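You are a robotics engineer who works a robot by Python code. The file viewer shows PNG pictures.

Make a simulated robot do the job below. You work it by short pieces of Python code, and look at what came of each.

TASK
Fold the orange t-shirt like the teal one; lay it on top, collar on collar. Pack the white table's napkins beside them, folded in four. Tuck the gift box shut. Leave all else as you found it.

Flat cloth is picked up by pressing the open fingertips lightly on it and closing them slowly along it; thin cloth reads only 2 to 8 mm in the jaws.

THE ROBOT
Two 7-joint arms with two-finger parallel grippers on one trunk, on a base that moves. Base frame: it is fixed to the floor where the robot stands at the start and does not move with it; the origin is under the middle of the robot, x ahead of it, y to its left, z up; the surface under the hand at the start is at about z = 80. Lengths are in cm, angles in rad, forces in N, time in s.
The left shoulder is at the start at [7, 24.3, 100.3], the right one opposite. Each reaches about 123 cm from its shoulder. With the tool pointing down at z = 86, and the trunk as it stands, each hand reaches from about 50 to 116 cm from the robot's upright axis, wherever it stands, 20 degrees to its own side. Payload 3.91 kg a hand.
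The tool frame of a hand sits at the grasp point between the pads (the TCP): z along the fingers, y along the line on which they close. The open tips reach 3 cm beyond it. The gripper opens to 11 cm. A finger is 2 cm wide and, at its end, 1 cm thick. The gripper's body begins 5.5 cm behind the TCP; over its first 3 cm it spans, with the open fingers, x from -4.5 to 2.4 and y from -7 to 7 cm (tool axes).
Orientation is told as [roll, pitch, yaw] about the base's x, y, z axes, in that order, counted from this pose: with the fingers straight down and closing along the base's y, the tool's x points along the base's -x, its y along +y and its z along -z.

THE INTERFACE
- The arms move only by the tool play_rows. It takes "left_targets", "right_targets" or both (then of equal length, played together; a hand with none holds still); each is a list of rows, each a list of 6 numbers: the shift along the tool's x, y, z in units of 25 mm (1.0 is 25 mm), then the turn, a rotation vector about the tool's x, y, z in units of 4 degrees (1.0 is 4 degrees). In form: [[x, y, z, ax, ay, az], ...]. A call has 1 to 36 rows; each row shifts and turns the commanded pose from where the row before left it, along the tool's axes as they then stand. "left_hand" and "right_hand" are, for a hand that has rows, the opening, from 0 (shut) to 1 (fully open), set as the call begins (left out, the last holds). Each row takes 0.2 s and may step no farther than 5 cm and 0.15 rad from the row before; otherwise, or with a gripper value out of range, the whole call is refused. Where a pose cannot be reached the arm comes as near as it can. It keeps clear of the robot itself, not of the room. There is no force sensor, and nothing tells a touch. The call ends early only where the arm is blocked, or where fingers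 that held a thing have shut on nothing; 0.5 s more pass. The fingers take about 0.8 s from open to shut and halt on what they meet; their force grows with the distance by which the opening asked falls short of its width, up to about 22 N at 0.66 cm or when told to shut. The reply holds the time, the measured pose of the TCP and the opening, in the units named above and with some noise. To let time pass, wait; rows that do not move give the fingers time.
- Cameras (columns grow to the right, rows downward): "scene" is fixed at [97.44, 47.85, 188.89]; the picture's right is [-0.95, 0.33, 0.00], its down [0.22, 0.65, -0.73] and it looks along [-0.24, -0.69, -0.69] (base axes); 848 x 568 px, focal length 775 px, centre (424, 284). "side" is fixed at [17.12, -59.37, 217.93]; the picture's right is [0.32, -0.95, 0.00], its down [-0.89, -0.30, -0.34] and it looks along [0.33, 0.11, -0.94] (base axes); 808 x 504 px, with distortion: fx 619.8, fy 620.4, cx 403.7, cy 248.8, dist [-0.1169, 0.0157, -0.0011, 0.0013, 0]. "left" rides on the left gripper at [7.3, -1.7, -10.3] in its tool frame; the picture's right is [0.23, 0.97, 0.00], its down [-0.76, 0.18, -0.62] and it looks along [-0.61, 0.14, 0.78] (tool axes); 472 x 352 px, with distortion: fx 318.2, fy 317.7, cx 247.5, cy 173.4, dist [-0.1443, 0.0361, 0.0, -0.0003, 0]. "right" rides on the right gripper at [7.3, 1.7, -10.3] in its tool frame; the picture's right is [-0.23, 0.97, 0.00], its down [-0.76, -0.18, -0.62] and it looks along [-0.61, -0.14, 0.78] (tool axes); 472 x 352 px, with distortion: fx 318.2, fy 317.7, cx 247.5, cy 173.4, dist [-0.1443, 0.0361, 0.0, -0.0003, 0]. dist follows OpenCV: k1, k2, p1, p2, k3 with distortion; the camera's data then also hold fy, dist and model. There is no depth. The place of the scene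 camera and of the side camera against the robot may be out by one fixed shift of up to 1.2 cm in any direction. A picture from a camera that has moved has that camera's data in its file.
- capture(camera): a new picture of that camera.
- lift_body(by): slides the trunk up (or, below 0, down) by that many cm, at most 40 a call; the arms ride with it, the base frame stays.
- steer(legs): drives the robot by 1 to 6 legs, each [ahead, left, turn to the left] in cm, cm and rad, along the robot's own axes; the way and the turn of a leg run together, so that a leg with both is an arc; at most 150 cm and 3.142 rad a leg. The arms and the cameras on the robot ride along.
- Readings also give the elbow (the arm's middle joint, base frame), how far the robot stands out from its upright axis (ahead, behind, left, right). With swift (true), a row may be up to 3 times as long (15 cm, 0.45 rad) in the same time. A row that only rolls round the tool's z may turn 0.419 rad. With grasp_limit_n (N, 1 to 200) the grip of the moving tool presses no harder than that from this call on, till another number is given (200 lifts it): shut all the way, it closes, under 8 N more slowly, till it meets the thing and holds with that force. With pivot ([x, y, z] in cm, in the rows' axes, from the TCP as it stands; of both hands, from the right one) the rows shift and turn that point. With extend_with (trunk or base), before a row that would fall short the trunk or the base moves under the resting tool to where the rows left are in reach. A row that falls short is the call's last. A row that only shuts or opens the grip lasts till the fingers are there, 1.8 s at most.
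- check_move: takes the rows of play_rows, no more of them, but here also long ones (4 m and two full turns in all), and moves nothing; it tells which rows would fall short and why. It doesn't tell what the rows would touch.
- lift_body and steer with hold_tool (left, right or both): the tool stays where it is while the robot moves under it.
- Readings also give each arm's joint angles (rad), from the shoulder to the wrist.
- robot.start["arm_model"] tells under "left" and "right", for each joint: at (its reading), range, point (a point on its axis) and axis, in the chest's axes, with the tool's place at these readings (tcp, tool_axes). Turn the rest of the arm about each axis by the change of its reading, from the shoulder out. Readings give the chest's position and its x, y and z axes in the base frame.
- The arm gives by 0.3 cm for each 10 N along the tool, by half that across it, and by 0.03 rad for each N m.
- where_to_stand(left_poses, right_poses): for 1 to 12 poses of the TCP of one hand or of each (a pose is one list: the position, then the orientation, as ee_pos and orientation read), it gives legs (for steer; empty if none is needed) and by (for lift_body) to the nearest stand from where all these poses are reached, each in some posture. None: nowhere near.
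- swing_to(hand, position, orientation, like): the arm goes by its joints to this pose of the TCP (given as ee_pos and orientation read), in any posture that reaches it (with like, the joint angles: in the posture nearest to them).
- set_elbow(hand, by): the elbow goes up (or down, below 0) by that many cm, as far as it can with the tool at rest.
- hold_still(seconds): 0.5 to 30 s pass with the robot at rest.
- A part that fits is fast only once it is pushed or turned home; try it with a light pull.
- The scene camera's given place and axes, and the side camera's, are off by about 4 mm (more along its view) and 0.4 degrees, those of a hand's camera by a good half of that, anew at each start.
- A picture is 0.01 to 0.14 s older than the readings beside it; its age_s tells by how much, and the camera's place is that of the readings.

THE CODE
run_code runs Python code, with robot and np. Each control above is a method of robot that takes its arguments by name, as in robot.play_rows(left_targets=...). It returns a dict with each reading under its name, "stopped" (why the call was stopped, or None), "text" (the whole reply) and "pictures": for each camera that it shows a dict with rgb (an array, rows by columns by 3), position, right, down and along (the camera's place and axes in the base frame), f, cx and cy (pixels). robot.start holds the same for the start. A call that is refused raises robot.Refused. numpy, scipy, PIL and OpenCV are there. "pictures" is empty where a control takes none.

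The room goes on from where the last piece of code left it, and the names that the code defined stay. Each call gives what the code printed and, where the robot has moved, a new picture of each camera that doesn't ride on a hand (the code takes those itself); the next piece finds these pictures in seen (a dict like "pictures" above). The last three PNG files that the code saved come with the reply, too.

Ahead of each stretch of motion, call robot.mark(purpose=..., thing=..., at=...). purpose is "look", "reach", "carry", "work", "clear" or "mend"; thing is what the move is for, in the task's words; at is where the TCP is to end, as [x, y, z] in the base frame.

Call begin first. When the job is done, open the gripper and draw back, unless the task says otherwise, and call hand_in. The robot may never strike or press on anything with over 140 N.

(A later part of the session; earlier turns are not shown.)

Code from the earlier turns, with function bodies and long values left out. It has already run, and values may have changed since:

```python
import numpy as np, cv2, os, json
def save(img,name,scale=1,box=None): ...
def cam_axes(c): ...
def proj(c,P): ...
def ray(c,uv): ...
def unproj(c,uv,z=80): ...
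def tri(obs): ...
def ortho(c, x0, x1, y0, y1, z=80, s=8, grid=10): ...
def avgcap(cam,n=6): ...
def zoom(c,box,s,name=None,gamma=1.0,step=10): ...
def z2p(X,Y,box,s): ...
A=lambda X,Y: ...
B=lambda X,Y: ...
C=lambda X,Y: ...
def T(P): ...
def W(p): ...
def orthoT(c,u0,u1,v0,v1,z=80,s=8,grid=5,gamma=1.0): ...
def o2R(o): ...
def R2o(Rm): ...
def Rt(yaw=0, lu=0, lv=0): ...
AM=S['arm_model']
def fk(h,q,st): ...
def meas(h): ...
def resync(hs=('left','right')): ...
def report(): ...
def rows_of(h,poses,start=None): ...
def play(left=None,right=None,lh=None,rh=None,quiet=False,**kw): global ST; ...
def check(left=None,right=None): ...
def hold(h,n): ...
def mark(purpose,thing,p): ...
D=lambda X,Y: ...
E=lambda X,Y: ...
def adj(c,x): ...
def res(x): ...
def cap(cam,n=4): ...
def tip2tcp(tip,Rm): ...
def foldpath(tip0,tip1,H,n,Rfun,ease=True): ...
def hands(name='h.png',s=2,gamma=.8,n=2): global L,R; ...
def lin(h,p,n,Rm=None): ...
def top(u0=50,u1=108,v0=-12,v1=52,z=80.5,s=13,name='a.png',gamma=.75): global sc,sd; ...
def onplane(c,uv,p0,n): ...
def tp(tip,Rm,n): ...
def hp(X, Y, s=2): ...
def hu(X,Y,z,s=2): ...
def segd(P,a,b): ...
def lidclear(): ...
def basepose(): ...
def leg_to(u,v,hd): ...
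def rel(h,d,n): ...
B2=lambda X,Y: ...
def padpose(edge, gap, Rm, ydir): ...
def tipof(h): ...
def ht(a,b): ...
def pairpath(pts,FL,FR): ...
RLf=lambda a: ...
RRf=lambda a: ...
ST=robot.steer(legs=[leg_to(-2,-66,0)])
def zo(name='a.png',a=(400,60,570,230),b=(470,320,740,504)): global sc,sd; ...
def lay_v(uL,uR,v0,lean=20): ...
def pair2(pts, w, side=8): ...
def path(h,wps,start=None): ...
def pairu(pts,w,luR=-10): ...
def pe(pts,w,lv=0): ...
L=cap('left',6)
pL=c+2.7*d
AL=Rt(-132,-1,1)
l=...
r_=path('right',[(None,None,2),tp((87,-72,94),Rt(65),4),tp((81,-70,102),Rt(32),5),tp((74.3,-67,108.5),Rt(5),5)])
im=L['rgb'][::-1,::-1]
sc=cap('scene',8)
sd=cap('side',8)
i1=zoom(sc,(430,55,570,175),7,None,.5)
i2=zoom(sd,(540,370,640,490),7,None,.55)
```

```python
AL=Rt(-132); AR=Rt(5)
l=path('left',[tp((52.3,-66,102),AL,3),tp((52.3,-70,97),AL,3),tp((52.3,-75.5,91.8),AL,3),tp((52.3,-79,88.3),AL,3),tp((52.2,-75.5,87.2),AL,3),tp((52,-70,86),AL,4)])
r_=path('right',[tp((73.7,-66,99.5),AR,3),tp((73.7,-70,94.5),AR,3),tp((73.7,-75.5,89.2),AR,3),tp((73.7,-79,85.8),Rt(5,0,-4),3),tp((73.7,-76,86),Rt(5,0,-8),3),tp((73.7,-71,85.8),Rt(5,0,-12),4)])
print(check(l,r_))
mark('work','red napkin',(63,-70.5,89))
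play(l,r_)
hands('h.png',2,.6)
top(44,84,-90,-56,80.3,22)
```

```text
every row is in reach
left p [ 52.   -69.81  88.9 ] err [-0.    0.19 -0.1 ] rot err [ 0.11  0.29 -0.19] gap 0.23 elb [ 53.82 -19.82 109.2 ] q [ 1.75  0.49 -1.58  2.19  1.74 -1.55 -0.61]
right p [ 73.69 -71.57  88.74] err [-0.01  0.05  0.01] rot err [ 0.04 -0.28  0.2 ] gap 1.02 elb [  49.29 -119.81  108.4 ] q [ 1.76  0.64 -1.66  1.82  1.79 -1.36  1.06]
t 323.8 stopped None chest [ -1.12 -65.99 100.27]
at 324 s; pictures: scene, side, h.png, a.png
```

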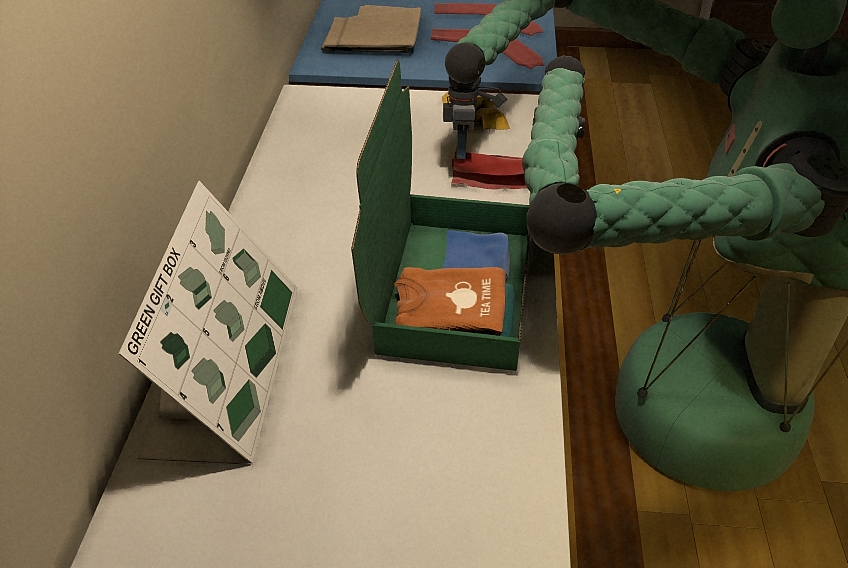

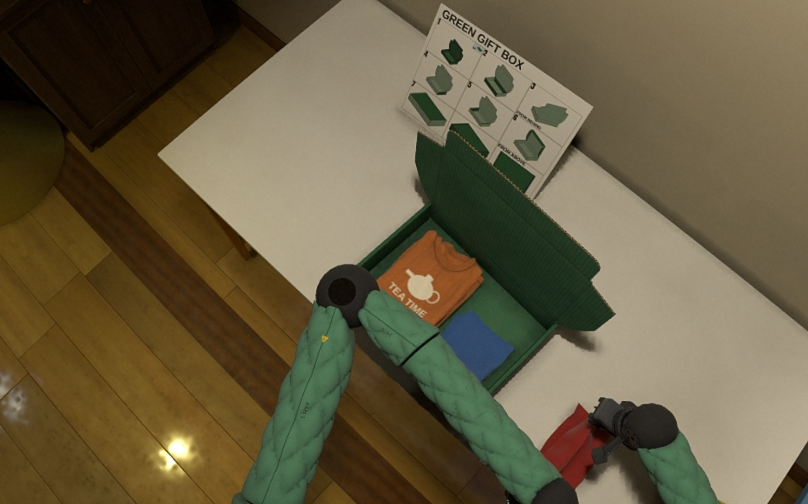

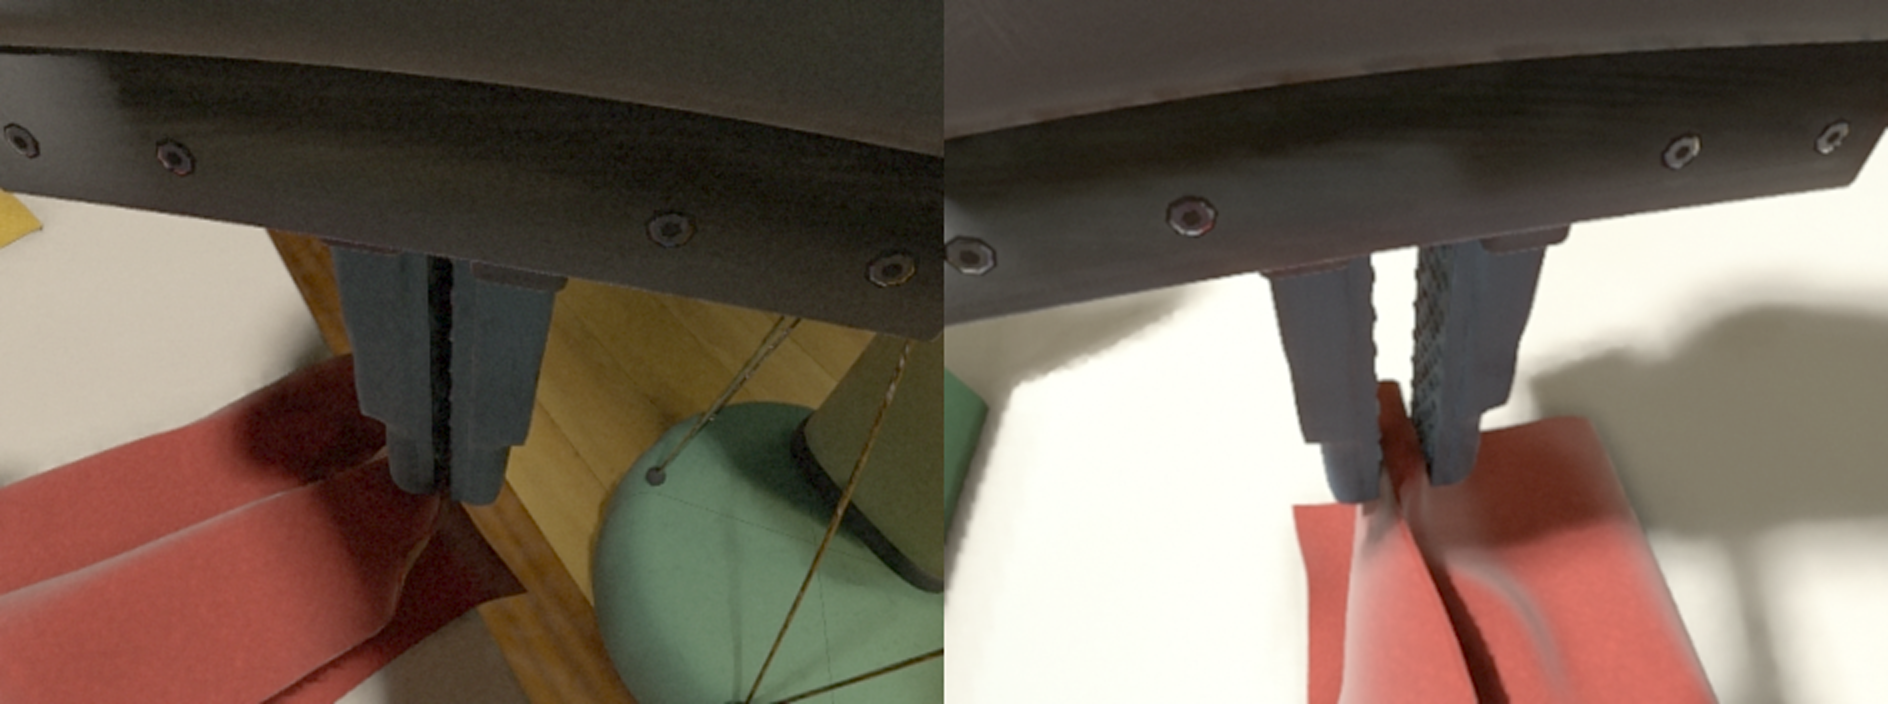

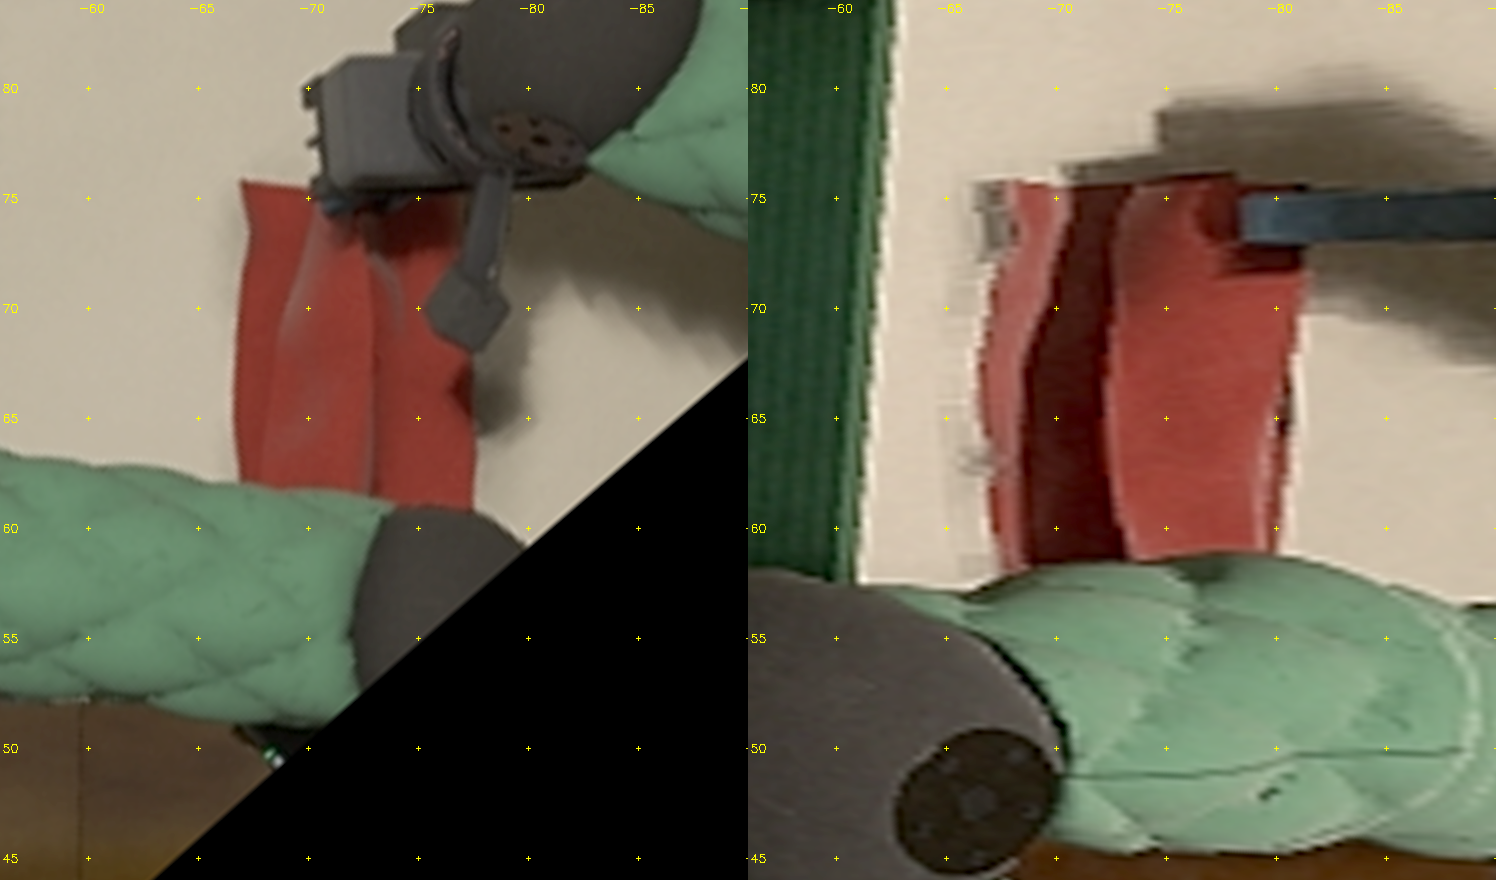

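```python
print('lower near',[hu(527,593,z) for z in (80,79.5)],hu(478,603,80.1),hu(340,700,80.1))
print('lower far',T(tri([hp(1293,506),(sd,proj(sd,W(np.array([75.8,-66.9,80.3]))))])[0]),hu(1293,506,80.1),hu(1308,690,80.1))
print('flap',[hu(385,630,z) for z in (83,84,85)],[hu(265,700,z) for z in (83,84)])
print('flap far',[hu(1357,510,z) for z in (82.5,83.5)],[hu(1342,700,z) for z in (82.5,83.5)])
print('crease',hu(1587,420,82),hu(1700,680,82),hu(350,355,82),hu(10,485,82))
L=cap('left',8)
im=L['rgb'][::-1,::-1][160:352,90:300].astype(float)
save(cv2.resize((255*np.clip(im/120,0,1)**.6).astype(np.uint8),None,fx=5,fy=5,interpolation=cv2.INTER_CUBIC),'a.png')
```

```text
lower near [array([ 50.57, -67.38,  80.  ]), array([ 50.44, -67.49,  79.5 ])] [ 52.04 -67.82  80.1 ] [ 56.78 -67.28  80.1 ]
lower far [ 75.72 -66.86  80.63] [ 76.01 -66.69  80.1 ] [ 70.04 -66.8   80.1 ]
flap [array([ 54.95, -67.65,  83.  ]), array([ 55.  , -67.38,  84.  ]), array([ 55.04, -67.11,  85.  ])] [array([ 58.2 , -67.49,  83.  ]), array([ 58.05, -67.23,  84.  ])]
flap far [array([ 74.21, -69.38,  82.5 ]), array([ 73.72, -69.59,  83.5 ])] [array([ 69.18, -68.43,  82.5 ]), array([ 69.  , -68.69,  83.5 ])]
crease [ 75.63 -76.57  82.  ] [ 68.   -76.99  82.  ] [ 51.93 -76.84  82.  ] [ 63.64 -77.3   82.  ]
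at 324 s; pictures: a.png
```

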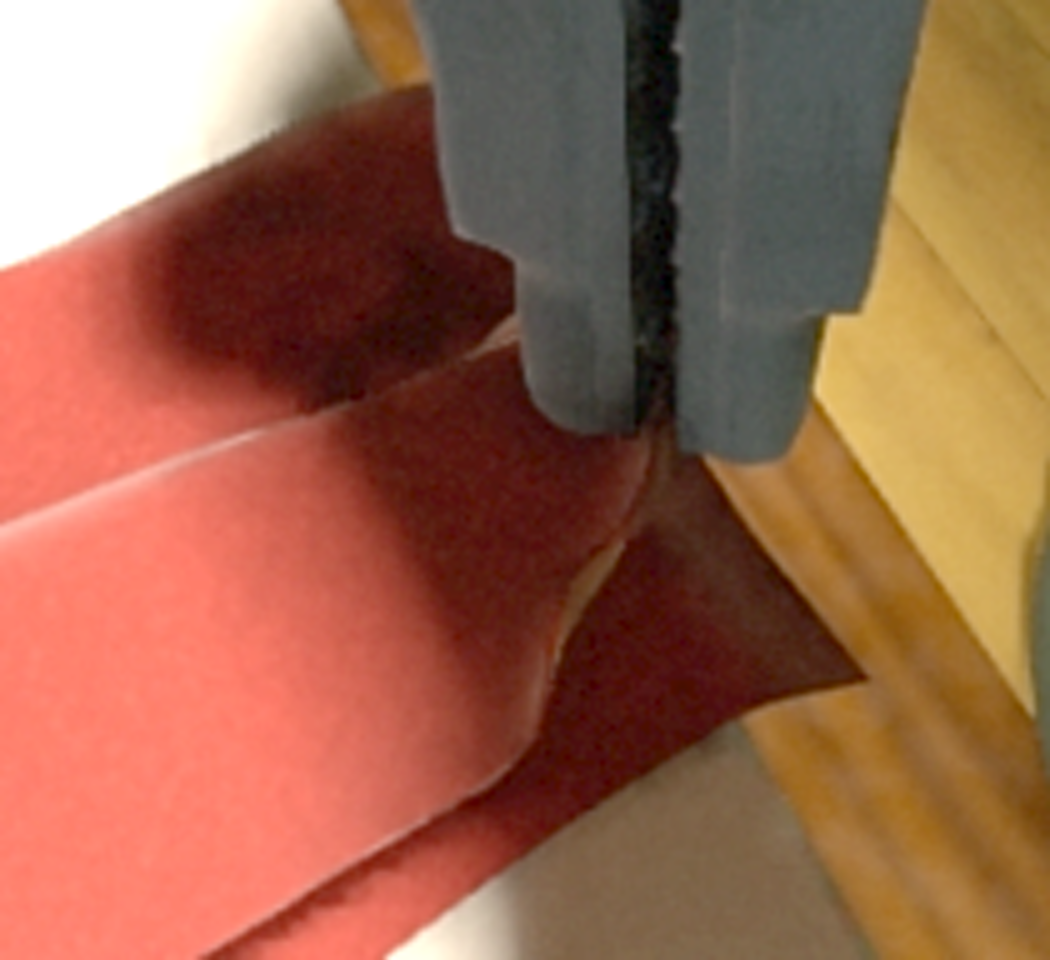

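```python
l=path('left',[tp((51.8,-68.6,85.3),Rt(-132,0,-5),3),tp((51.8,-68.8,83.3),Rt(-132,0,-10),3),tp((52.0,-69.5,81.4),Rt(-132,0,-12),3)])
r_=path('right',[tp((73.8,-68.7,85),Rt(3,0,-18),3),tp((73.9,-69.3,83.2),Rt(2,0,-22),3),tp((74,-71.4,81.4),Rt(1,0,-22),3)])
print(check(l,r_))
mark('work','red napkin',(63,-70.5,84.4))
play(l,r_)
hands('h.png',2,.6)
top(44,84,-90,-56,80.3,22)
```

```text
every row is in reach
left p [ 52.01 -69.94  84.22] err [ 0.01  0.18 -0.11] rot err [ 0.31  0.   -0.21] gap 0.23 elb [ 55.72 -24.34 109.1 ] q [ 1.75  0.4  -1.68  2.15  1.71 -1.66 -0.56]
right p [ 73.99 -72.51  84.22] err [-0.01  0.01  0.04] rot err [-0.11 -0.2   0.5 ] gap 1.02 elb [  47.86 -122.74  103.7 ] q [ 1.65  0.7  -1.63  1.84  1.79 -1.2   1.06]
t 326.1 stopped None chest [ -1.12 -66.09 100.44]
at 326 s; pictures: scene, side, h.png, a.png
```

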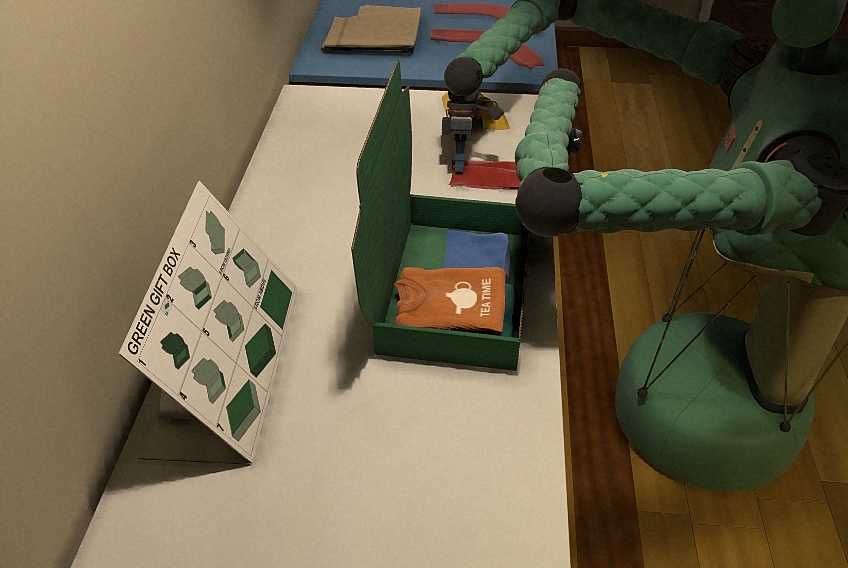

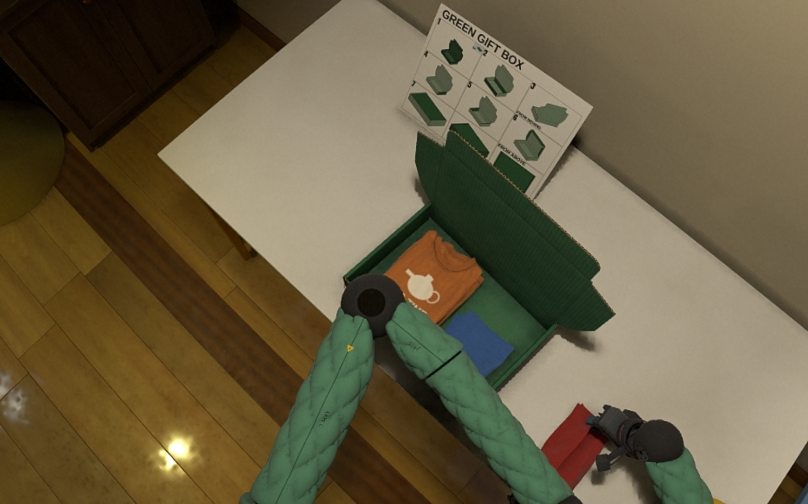

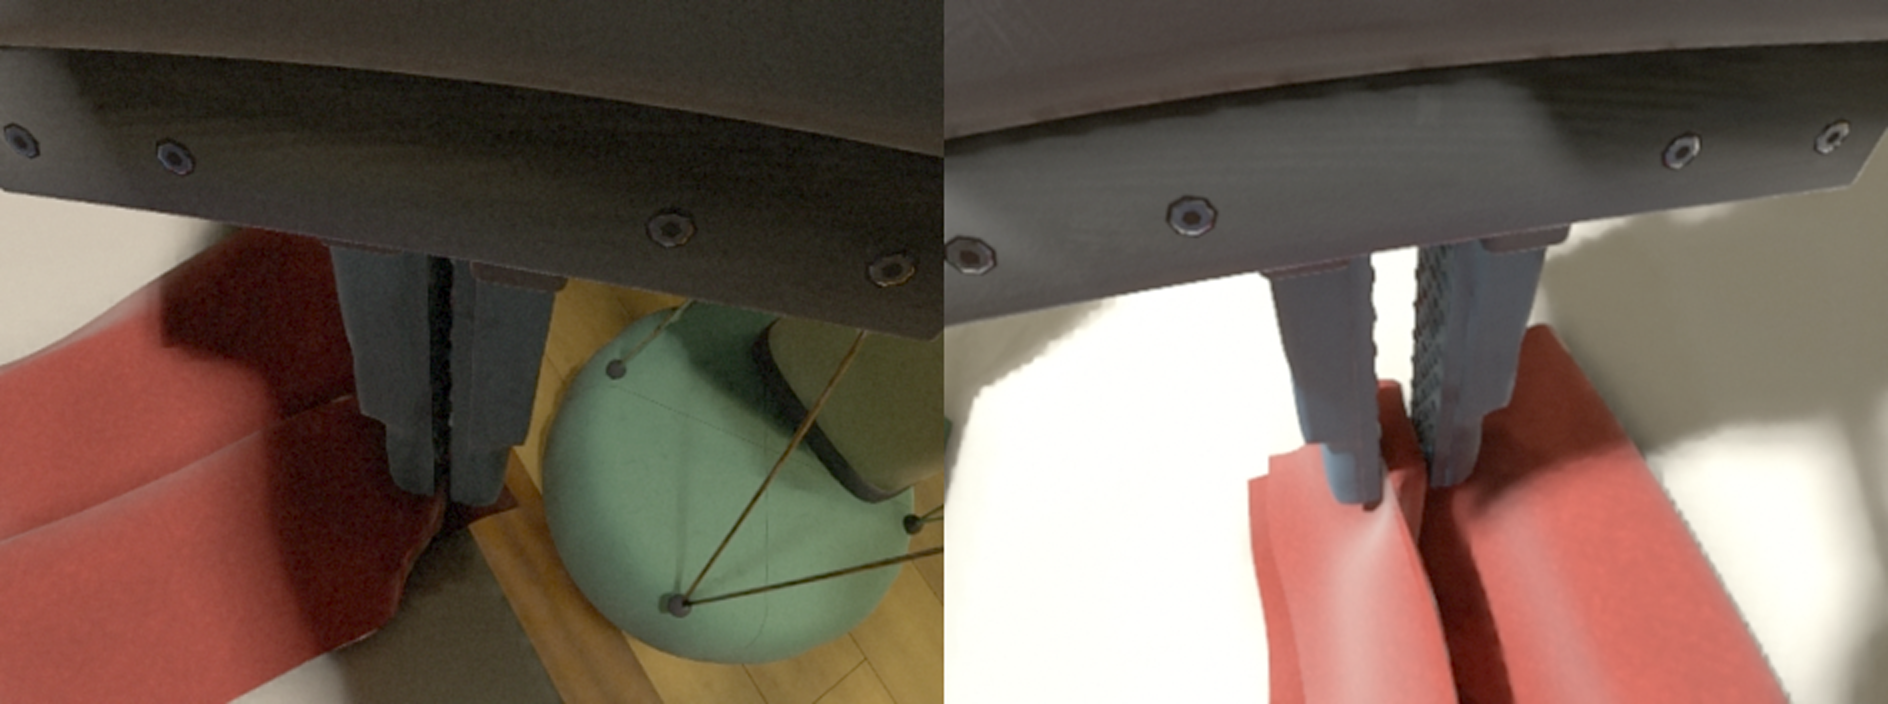

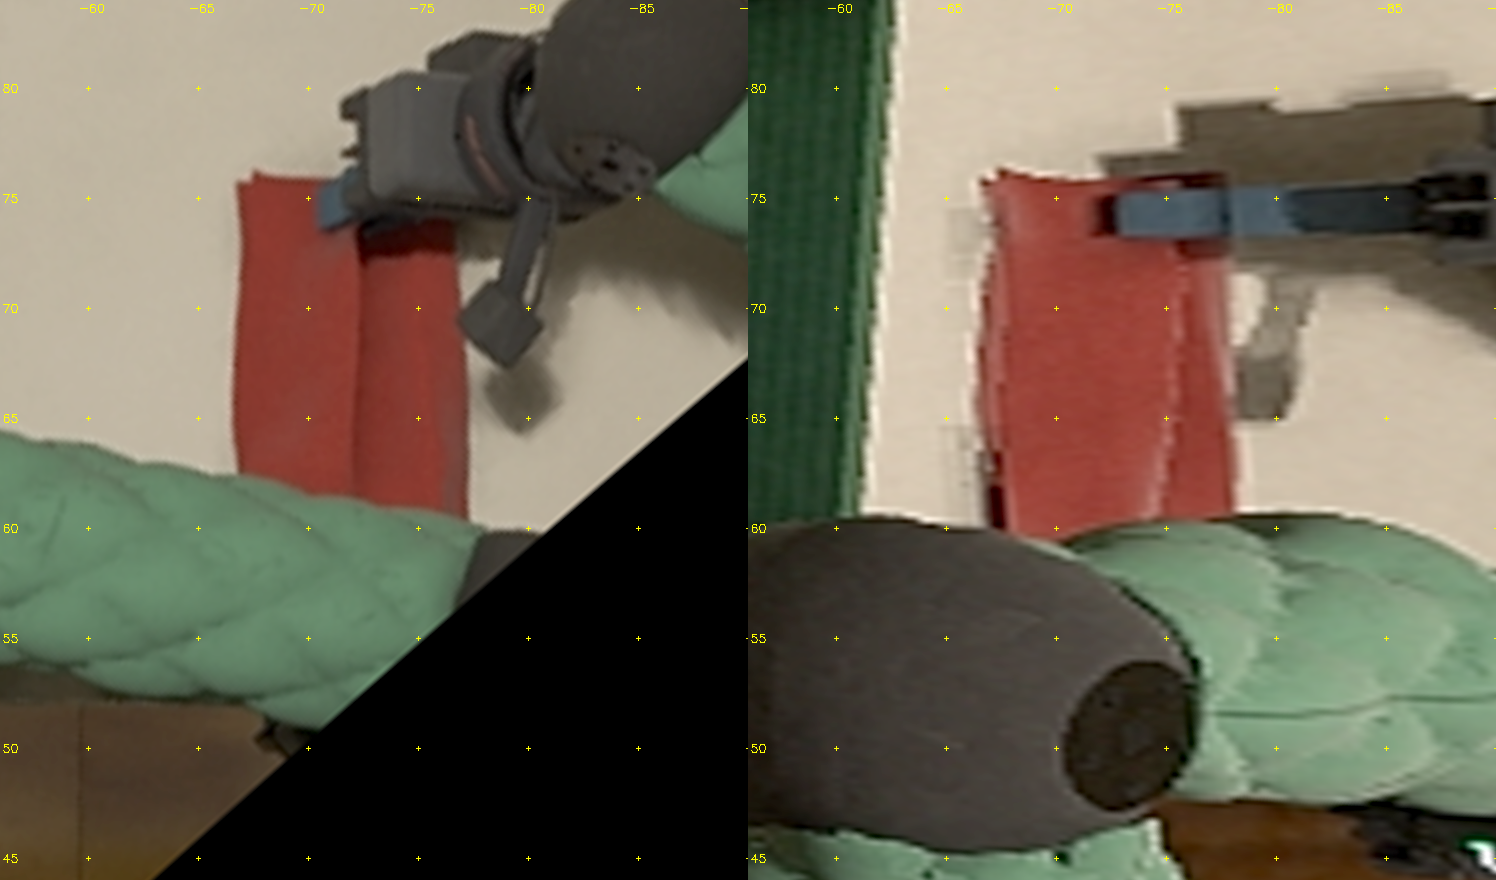

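```python
l=path('left',[tp((52.3,-71.5,85.5),Rt(-132,0,-6),3),tp((52.6,-74,85.5),Rt(-132,0,-2),2),tp((52.6,-71.8,82.6),Rt(-132),3),tp((52.6,-71.3,80.9),Rt(-132),2)])
r_=path('right',[tp((74,-73.6,84.8),Rt(1,0,-12),3),tp((74,-76.3,84.6),Rt(1,0,-4),2),tp((74,-75.1,82.2),Rt(1),3),tp((74,-74.8,80.7),Rt(1),2)])
print(check(l,r_))
mark('work','red napkin',(63,-73,84))
play(l,r_)
hands('h.png',2,.6)
top(44,84,-90,-56,80.3,22)
```

```text
every row is in reach
left p [ 52.53 -71.07  83.83] err [-0.07  0.23 -0.07] rot err [ 0.03  0.29 -0.19] gap 0.23 elb [ 54.92 -21.08 105.9 ] q [ 1.68  0.47 -1.62  2.17  1.65 -1.51 -0.59]
right p [ 73.96 -74.71  83.88] err [-0.04  0.09  0.18] rot err [-0.11 -0.12  0.31] gap 1.02 elb [  49.96 -118.85  108.6 ] q [ 1.76  0.61 -1.76  1.81  1.69 -1.46  1.15]
t 328.8 stopped None chest [ -1.14 -65.99 100.45]
at 329 s; pictures: scene, side, h.png, a.png
```

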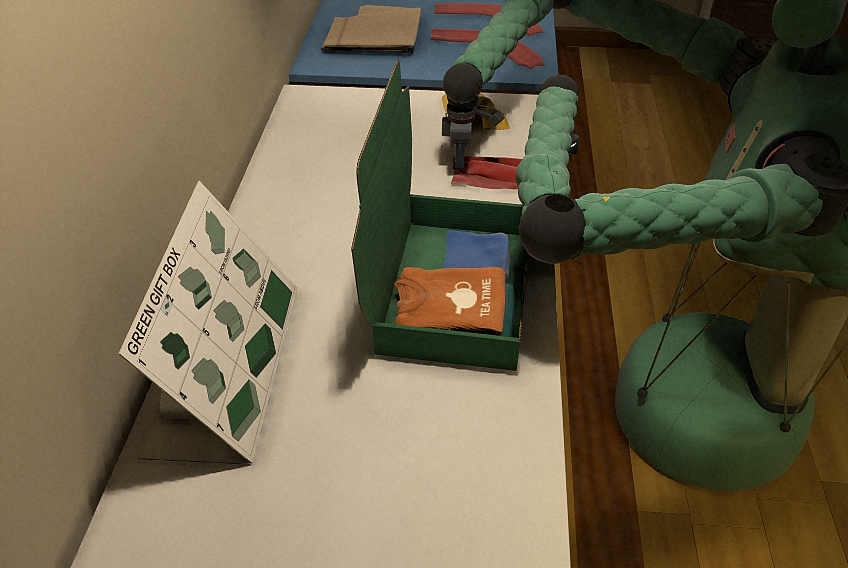

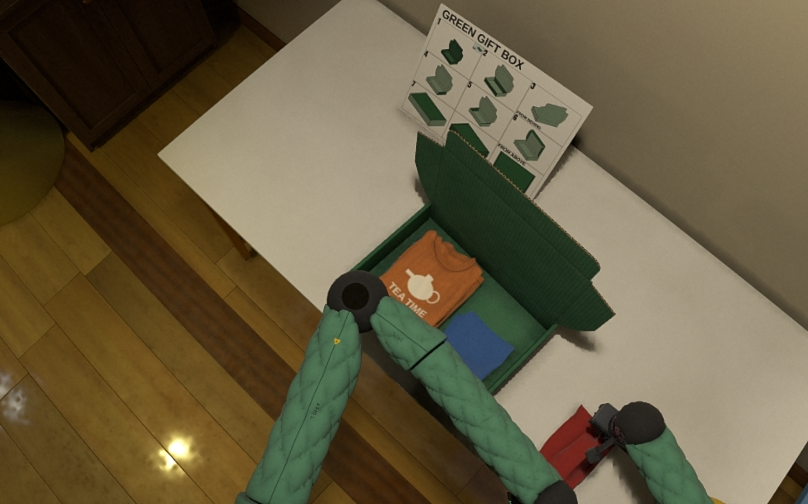

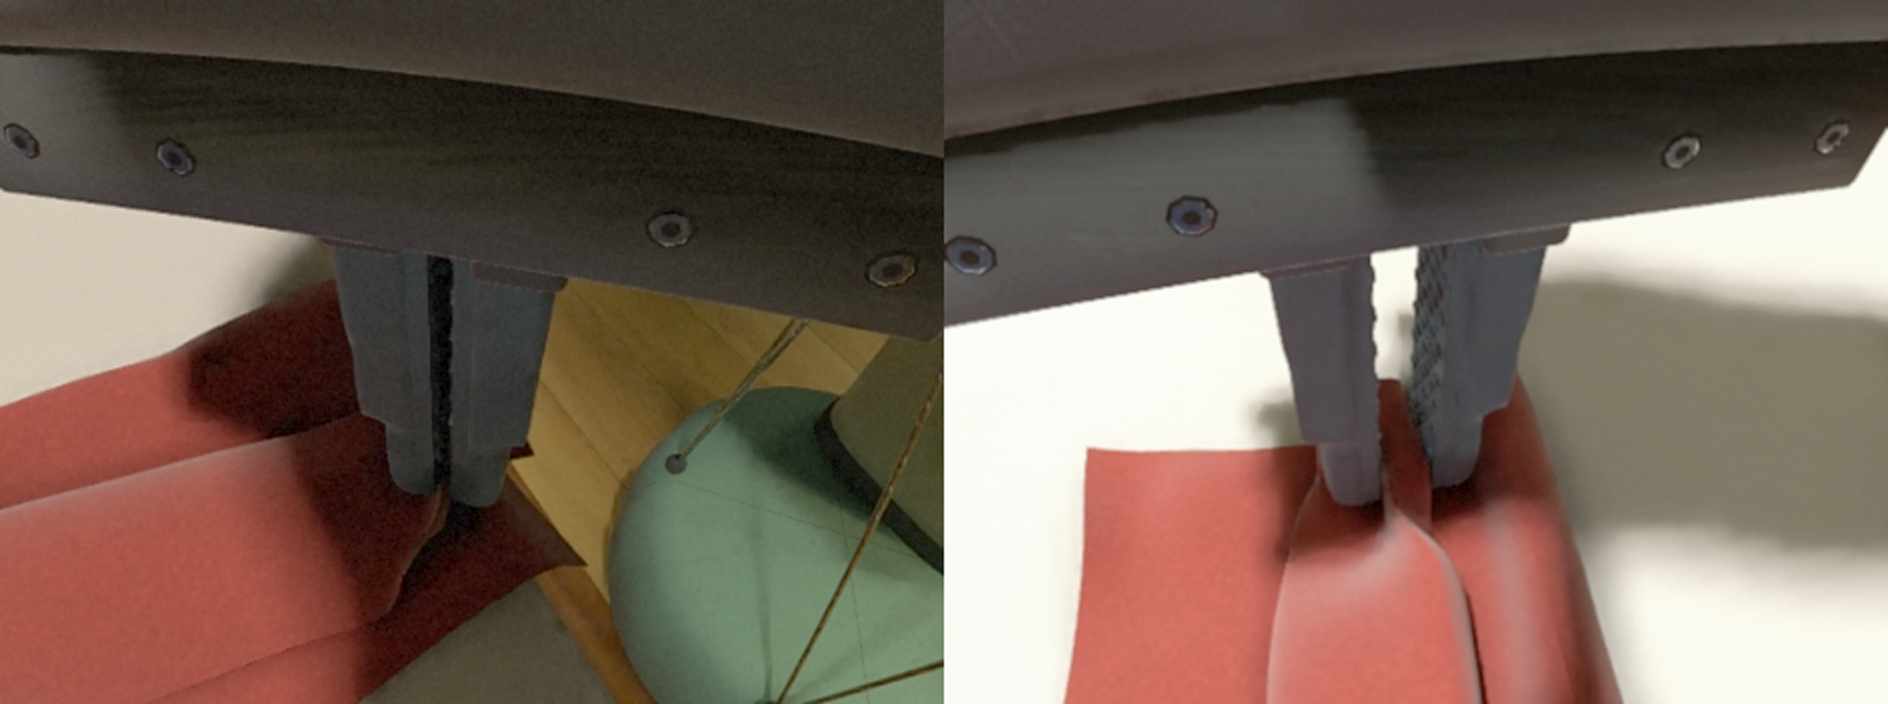

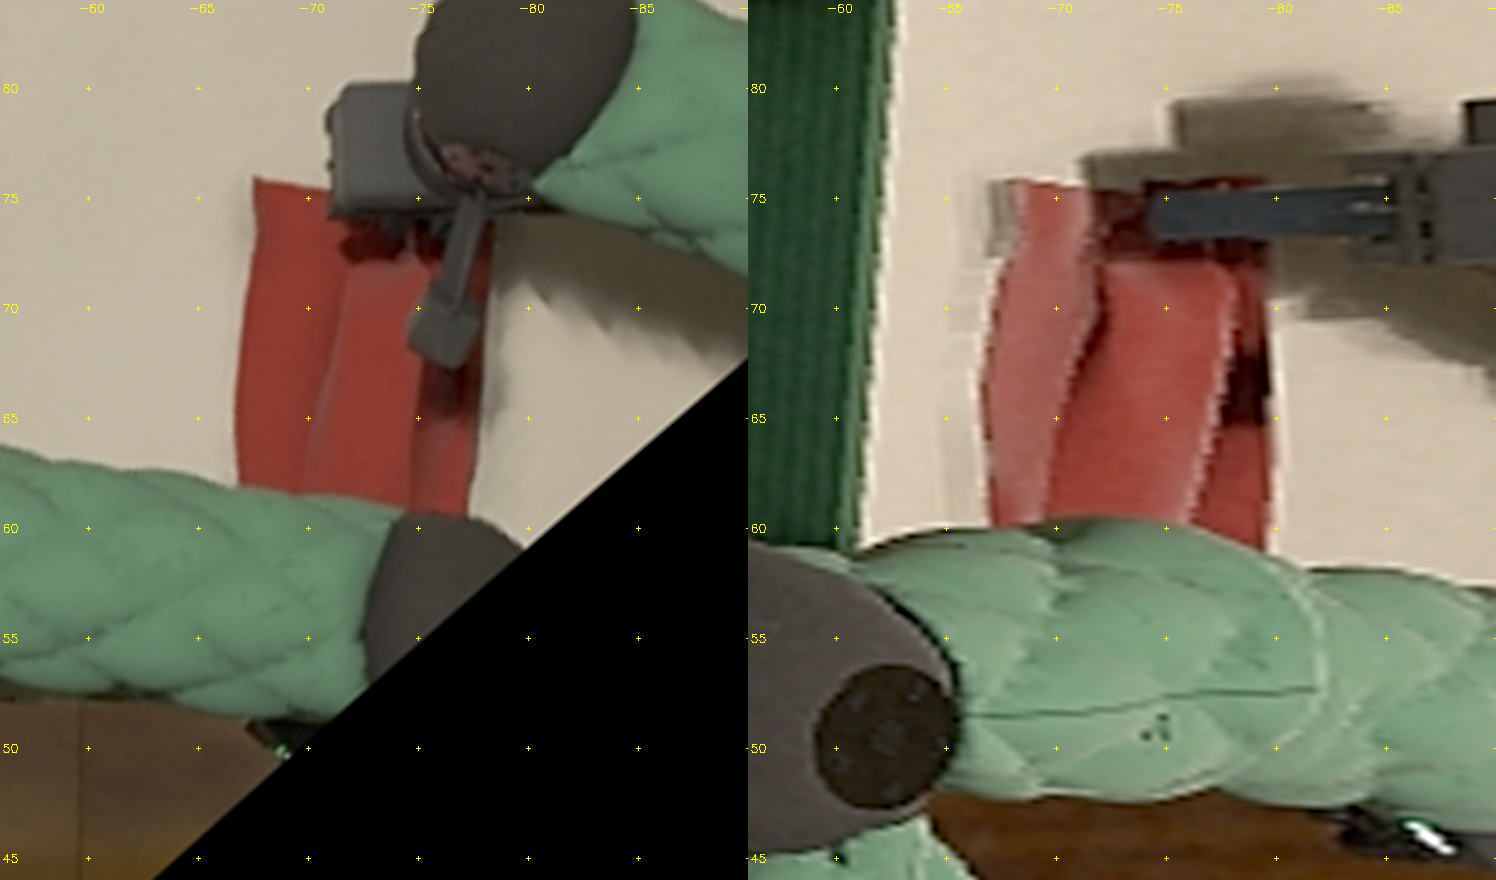

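```python
mark('clear','red napkin',(63,-71,90))
AL=Rt(-132); AR=Rt(1,0,-1)
dl=np.array([-.67,.74,0])
tl=np.array([52.6,-71.3,80.5]); tr=np.array([74,-74.8,80.35])
play(path('left',[tp(tl,AL,1)]),path('right',[tp(tr,AR,1)]),quiet=True)
l=path('left',[tp(tl+dl*.8,AL,2),tp(tl+dl*1.8,AL,1),tp(tl+dl*2+[0,0,.6],AL,1),tp(tl+dl*2.2+[0,0,6],AL,3)])
r_=path('right',[tp(tr+[0,1,0],AR,2),tp(tr+[0,2.6,0],AR,1),tp(tr+[0,3,.5],AR,1),tp(tr+[0,2.5,7],AR,3)])
play(l,r_,lh=4.5,rh=7,grasp_limit_n=200)
hands('h.png',2,.6)
top(44,84,-90,-56,80.3,22)
```

```text
left p [ 51.06 -69.48  89.44] err [-0.06  0.19 -0.06] rot err [ 0.03  0.29 -0.19] gap 4.49 elb [ 53.65 -19.46 109.4 ] q [ 1.75  0.5  -1.57  2.21  1.75 -1.55 -0.59]
right p [ 73.99 -72.31  90.4 ] err [-0.01  0.04  0.05] rot err [-0.31  0.01  0.31] gap 6.96 elb [  50.31 -117.17  111.8 ] q [ 1.82  0.58 -1.72  1.78  1.77 -1.51  1.15]
t 331.3 stopped None chest [ -1.15 -65.98 100.42]
at 331 s; pictures: scene, side, h.png, a.png
```

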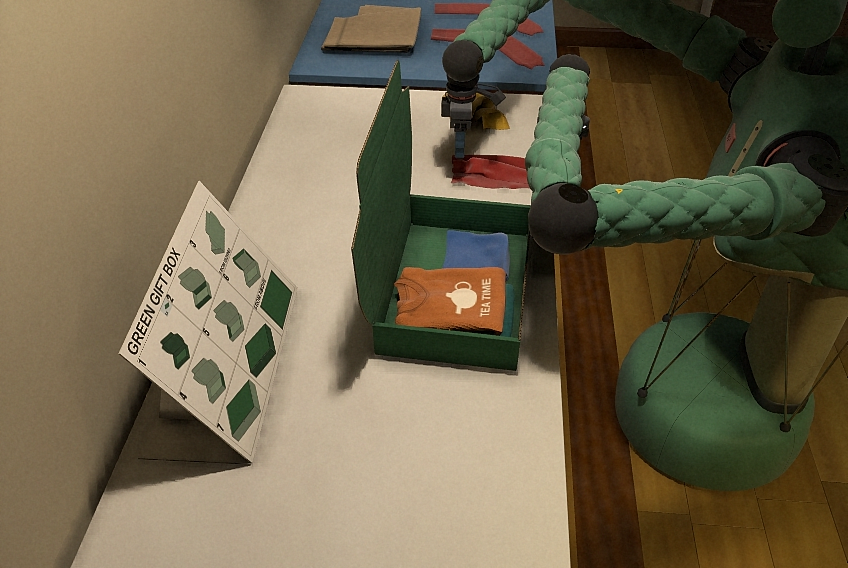

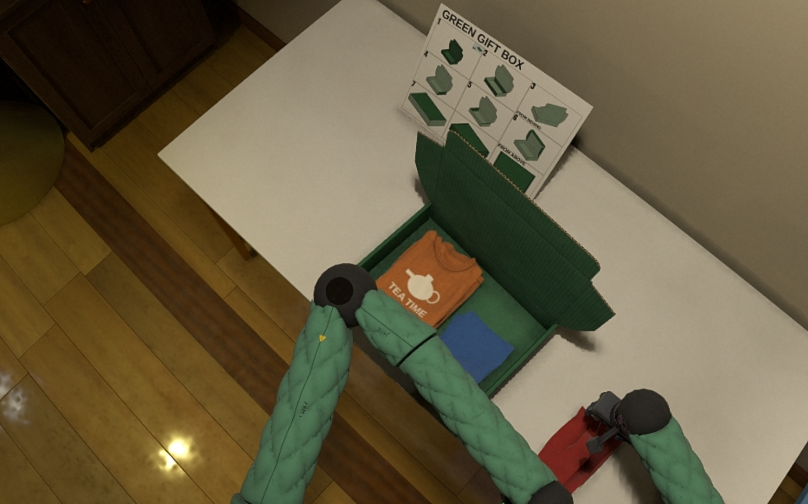

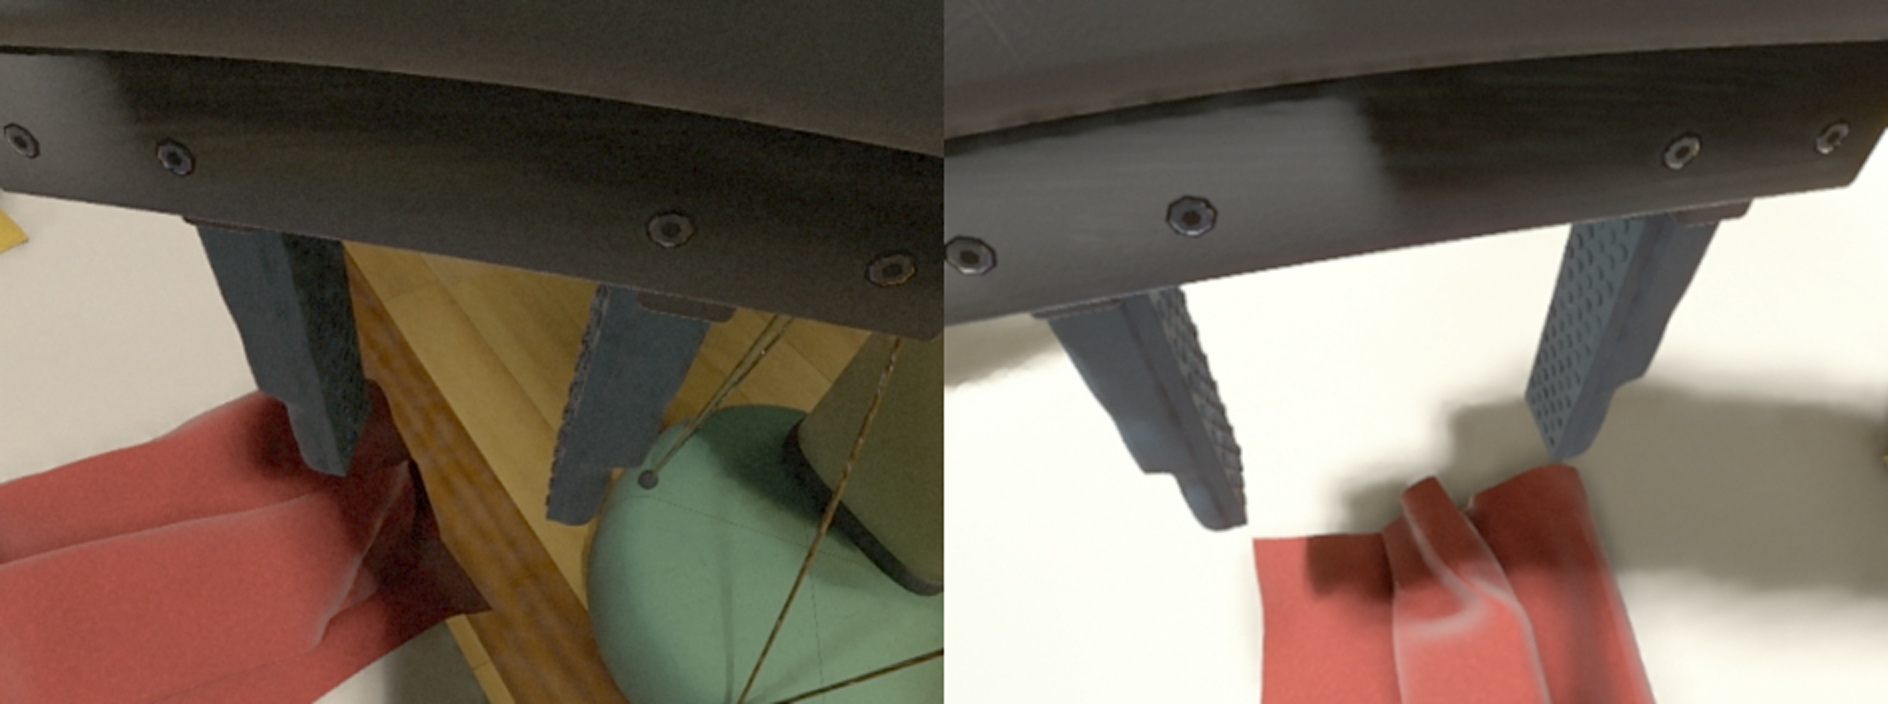

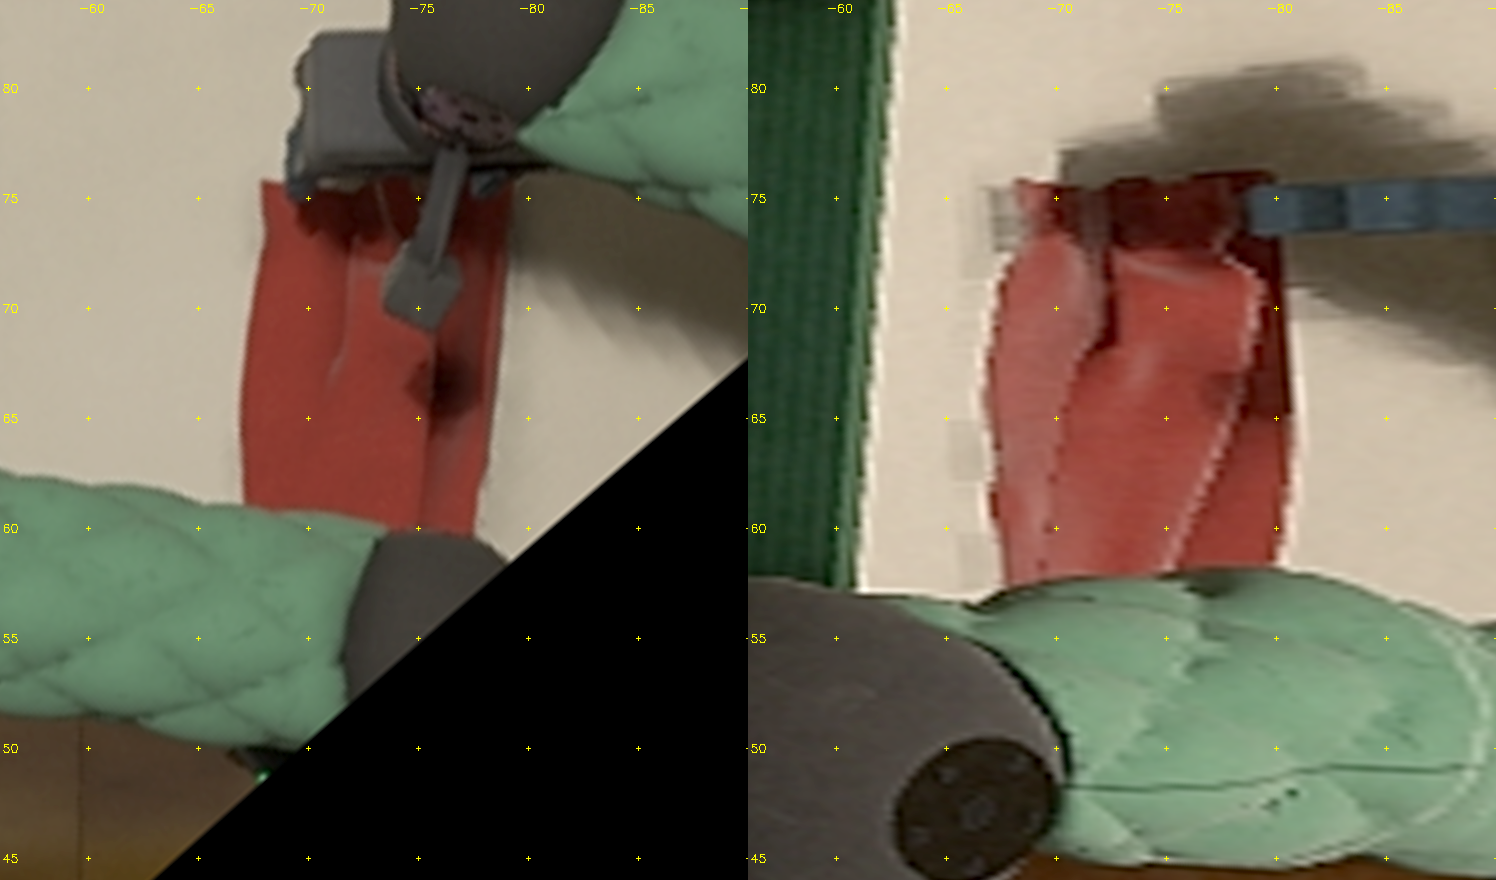

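```python
print('far',hu(1254,539,80.1),hu(1254,539,80.7),hu(1262,690,80.1),hu(1385,533,80.2))
print('near',hu(497,610,80),hu(497,610,79.5),hu(447,618,80.1),hu(320,700,80.1),hu(440,545,80),'table edge',hu(447,620,80),hu(485,700,80))
print('near crease end',hu(377,381,81.5),'tuck',hu(410,462,81),hu(322,645,80.5))
for h in('left','right'):
    print(h,[np.round(j['range'],2) for j in AM[h]['joints']] if 'joints' in AM[h] else AM[h].keys())
sc=cap('scene',6); sd=cap('side',6)
x,y=proj(sd,W(np.array([75.7,-67.7,80.3]))); print(x,y,proj(sc,W(np.array([75.7,-67.7,80.3]))))
save(np.hstack([zoom(sc,(440,145,540,205),9,None,.5),zoom(sd,(560,385,620,445),9,None,.55)]),'a.png')
```

```text
far [ 75.94 -67.81  80.1 ] [ 75.67 -67.91  80.7 ] [ 70.98 -67.59  80.1 ] [ 75.21 -72.26  80.2 ]
near [ 50.61 -67.2   80.  ] [ 50.5  -67.31  79.5 ] [ 52.08 -67.71  80.1 ] [ 56.4  -67.37  80.1 ] [ 51.11 -69.91  80.  ] table edge [ 52.09 -67.68  80.  ] [ 52.27 -65.14  80.  ]
near crease end [ 50.42 -75.8   81.5 ] tuck [ 50.77 -72.59  81.  ] [ 55.71 -68.65  80.5 ]
left dict_keys(['at', 'range', 'point', 'axis', 'slides', 'tcp', 'tool_axes'])
right dict_keys(['at', 'range', 'point', 'axis', 'slides', 'tcp', 'tool_axes'])
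580.9696714031832 405.3736596847889 [451.14 183.57]
at 331 s; pictures: a.png
```

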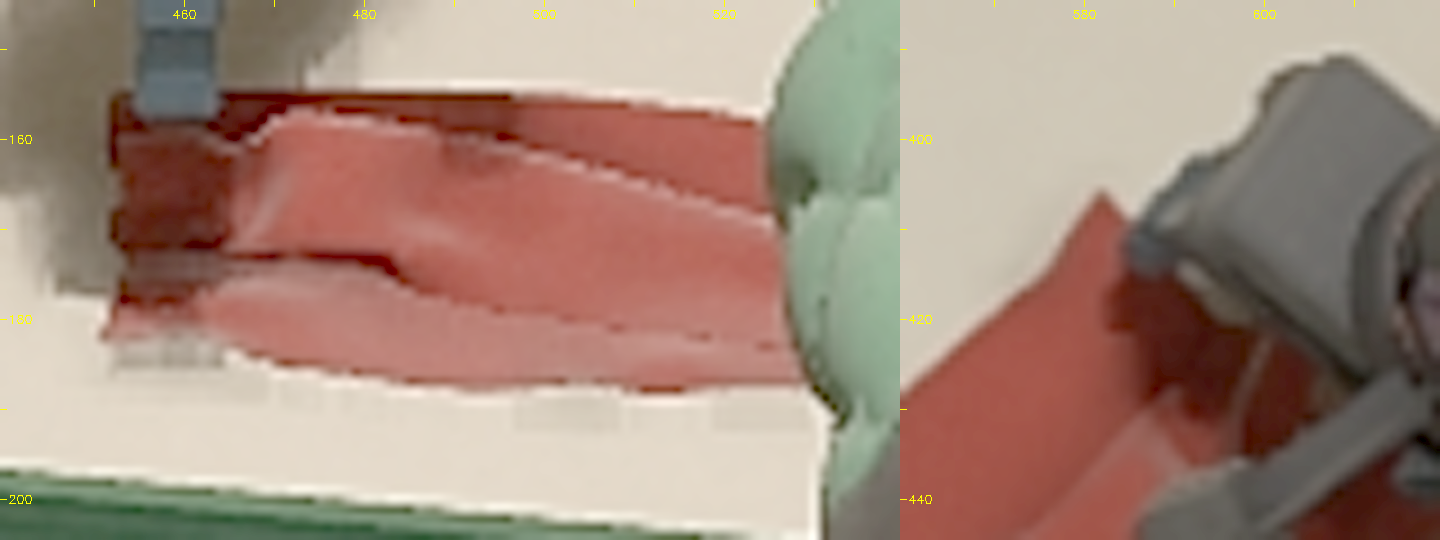

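```python
for h in('left','right'): print(h,np.round(AM[h]['range'],2).tolist())
for a in (-40,-50,-60):
    NLs=Rt(-90,a,0); NRs=Rt(90,a,0)
    l=path('left',[tp((52.2,-68.4,80.35),NLs,14)])
    print(a,'left',check(l))
    l,r_=pair2([((52,-73.5,80.4),0,a,16)],4.5,side=6)
    print(a,'both',check(l,r_))
    l=path('left',[tp((51,-67,108),NLs,14)])
    print(a,'left high',check(l))
print(basepose(),ST['text'][-600:])
```

```text
left [[-1.15, 2.97], [-0.4, 2.57], [-2.57, 2.57], [0.03, 2.51], [-2.86, 2.86], [-2.01, 2.01], [-3.0, 3.0]]
right [[-1.15, 2.97], [-0.4, 2.57], [-2.57, 2.57], [0.03, 2.51], [-2.86, 2.86], [-2.01, 2.01], [-3.0, 3.0]]
-40 left every row is in reach
-40 both right hand would fall short: row 14, 15, 16 (row 14: joint 4 at its end (1 is at the shoulder); short by 0.9 cm and 0.052 rad; the last pose is in reach with the trunk moved by 20.0 cm; with extend_with the robot looks for a place from which the rows are in reach)
-40 left high every row is in reach
-50 left every row is in reach
-50 both right hand would fall short: row 10, 11, 15, 16 (row 10: the arm would meet the other arm; short by 1.1 cm and 0.07 rad; the last pose is in reach with the trunk moved by 20.0 cm; with extend_with the robot looks for a place from which the rows are in reach)
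-50 left high every row is in reach
-60 left every row is in reach
-60 both left hand would fall short: row 13, 14 (row 13: joint 4 at its end (1 is at the shoulder); short by 0.3 cm and 0.035 rad; the last pose is in reach with the trunk moved by 5.0 cm; with extend_with the robot looks for a place from which the rows are in reach)
right hand would fall short: row 9, 10, 11, 14, 15, 16 (row 9: the arm would meet the other arm; short by 0.5 cm and 0.035 rad; the last pose is in reach with the trunk moved by 20.0 cm; with extend_with the robot looks for a place from which the rows are in reach)
-60 left high every row is in reach
(np.float64(-2.273781579043582), np.float64(-66.04469408916057), np.float64(-0.009120979521360872)) .6, 109.4]
right_ee_pos: [38.18, -96.15, 90.4]
right_orientation: [0.012, 0.0, -0.396]
right_finger_gap: 6.96
right_joint angles: [1.824, 0.579, -1.716, 1.782, 1.773, -1.508, 1.152]
right_elbow: [-1.7, -127.5, 111.8]
left joints allow a turn about the tool's z of: [2.269, -3.665]
right joints allow a turn about the tool's z of: [1.92, -4.014]
trunk travel left (down, up): [-45.0, 49.0]
robot x, y, heading: [-28.94, -59.41, -0.428]
stands out: [82.0, 27.0, 54.0, 59.0]
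chest position: [-27.89, -59.81, 100.42]
chest axes: [[0.91, -0.4145, -0.01], [0.4145, 0.91, 0.0006], [0.0088, -0.0047, 0.9999]]
at 331 s; pictures: scene, side
```

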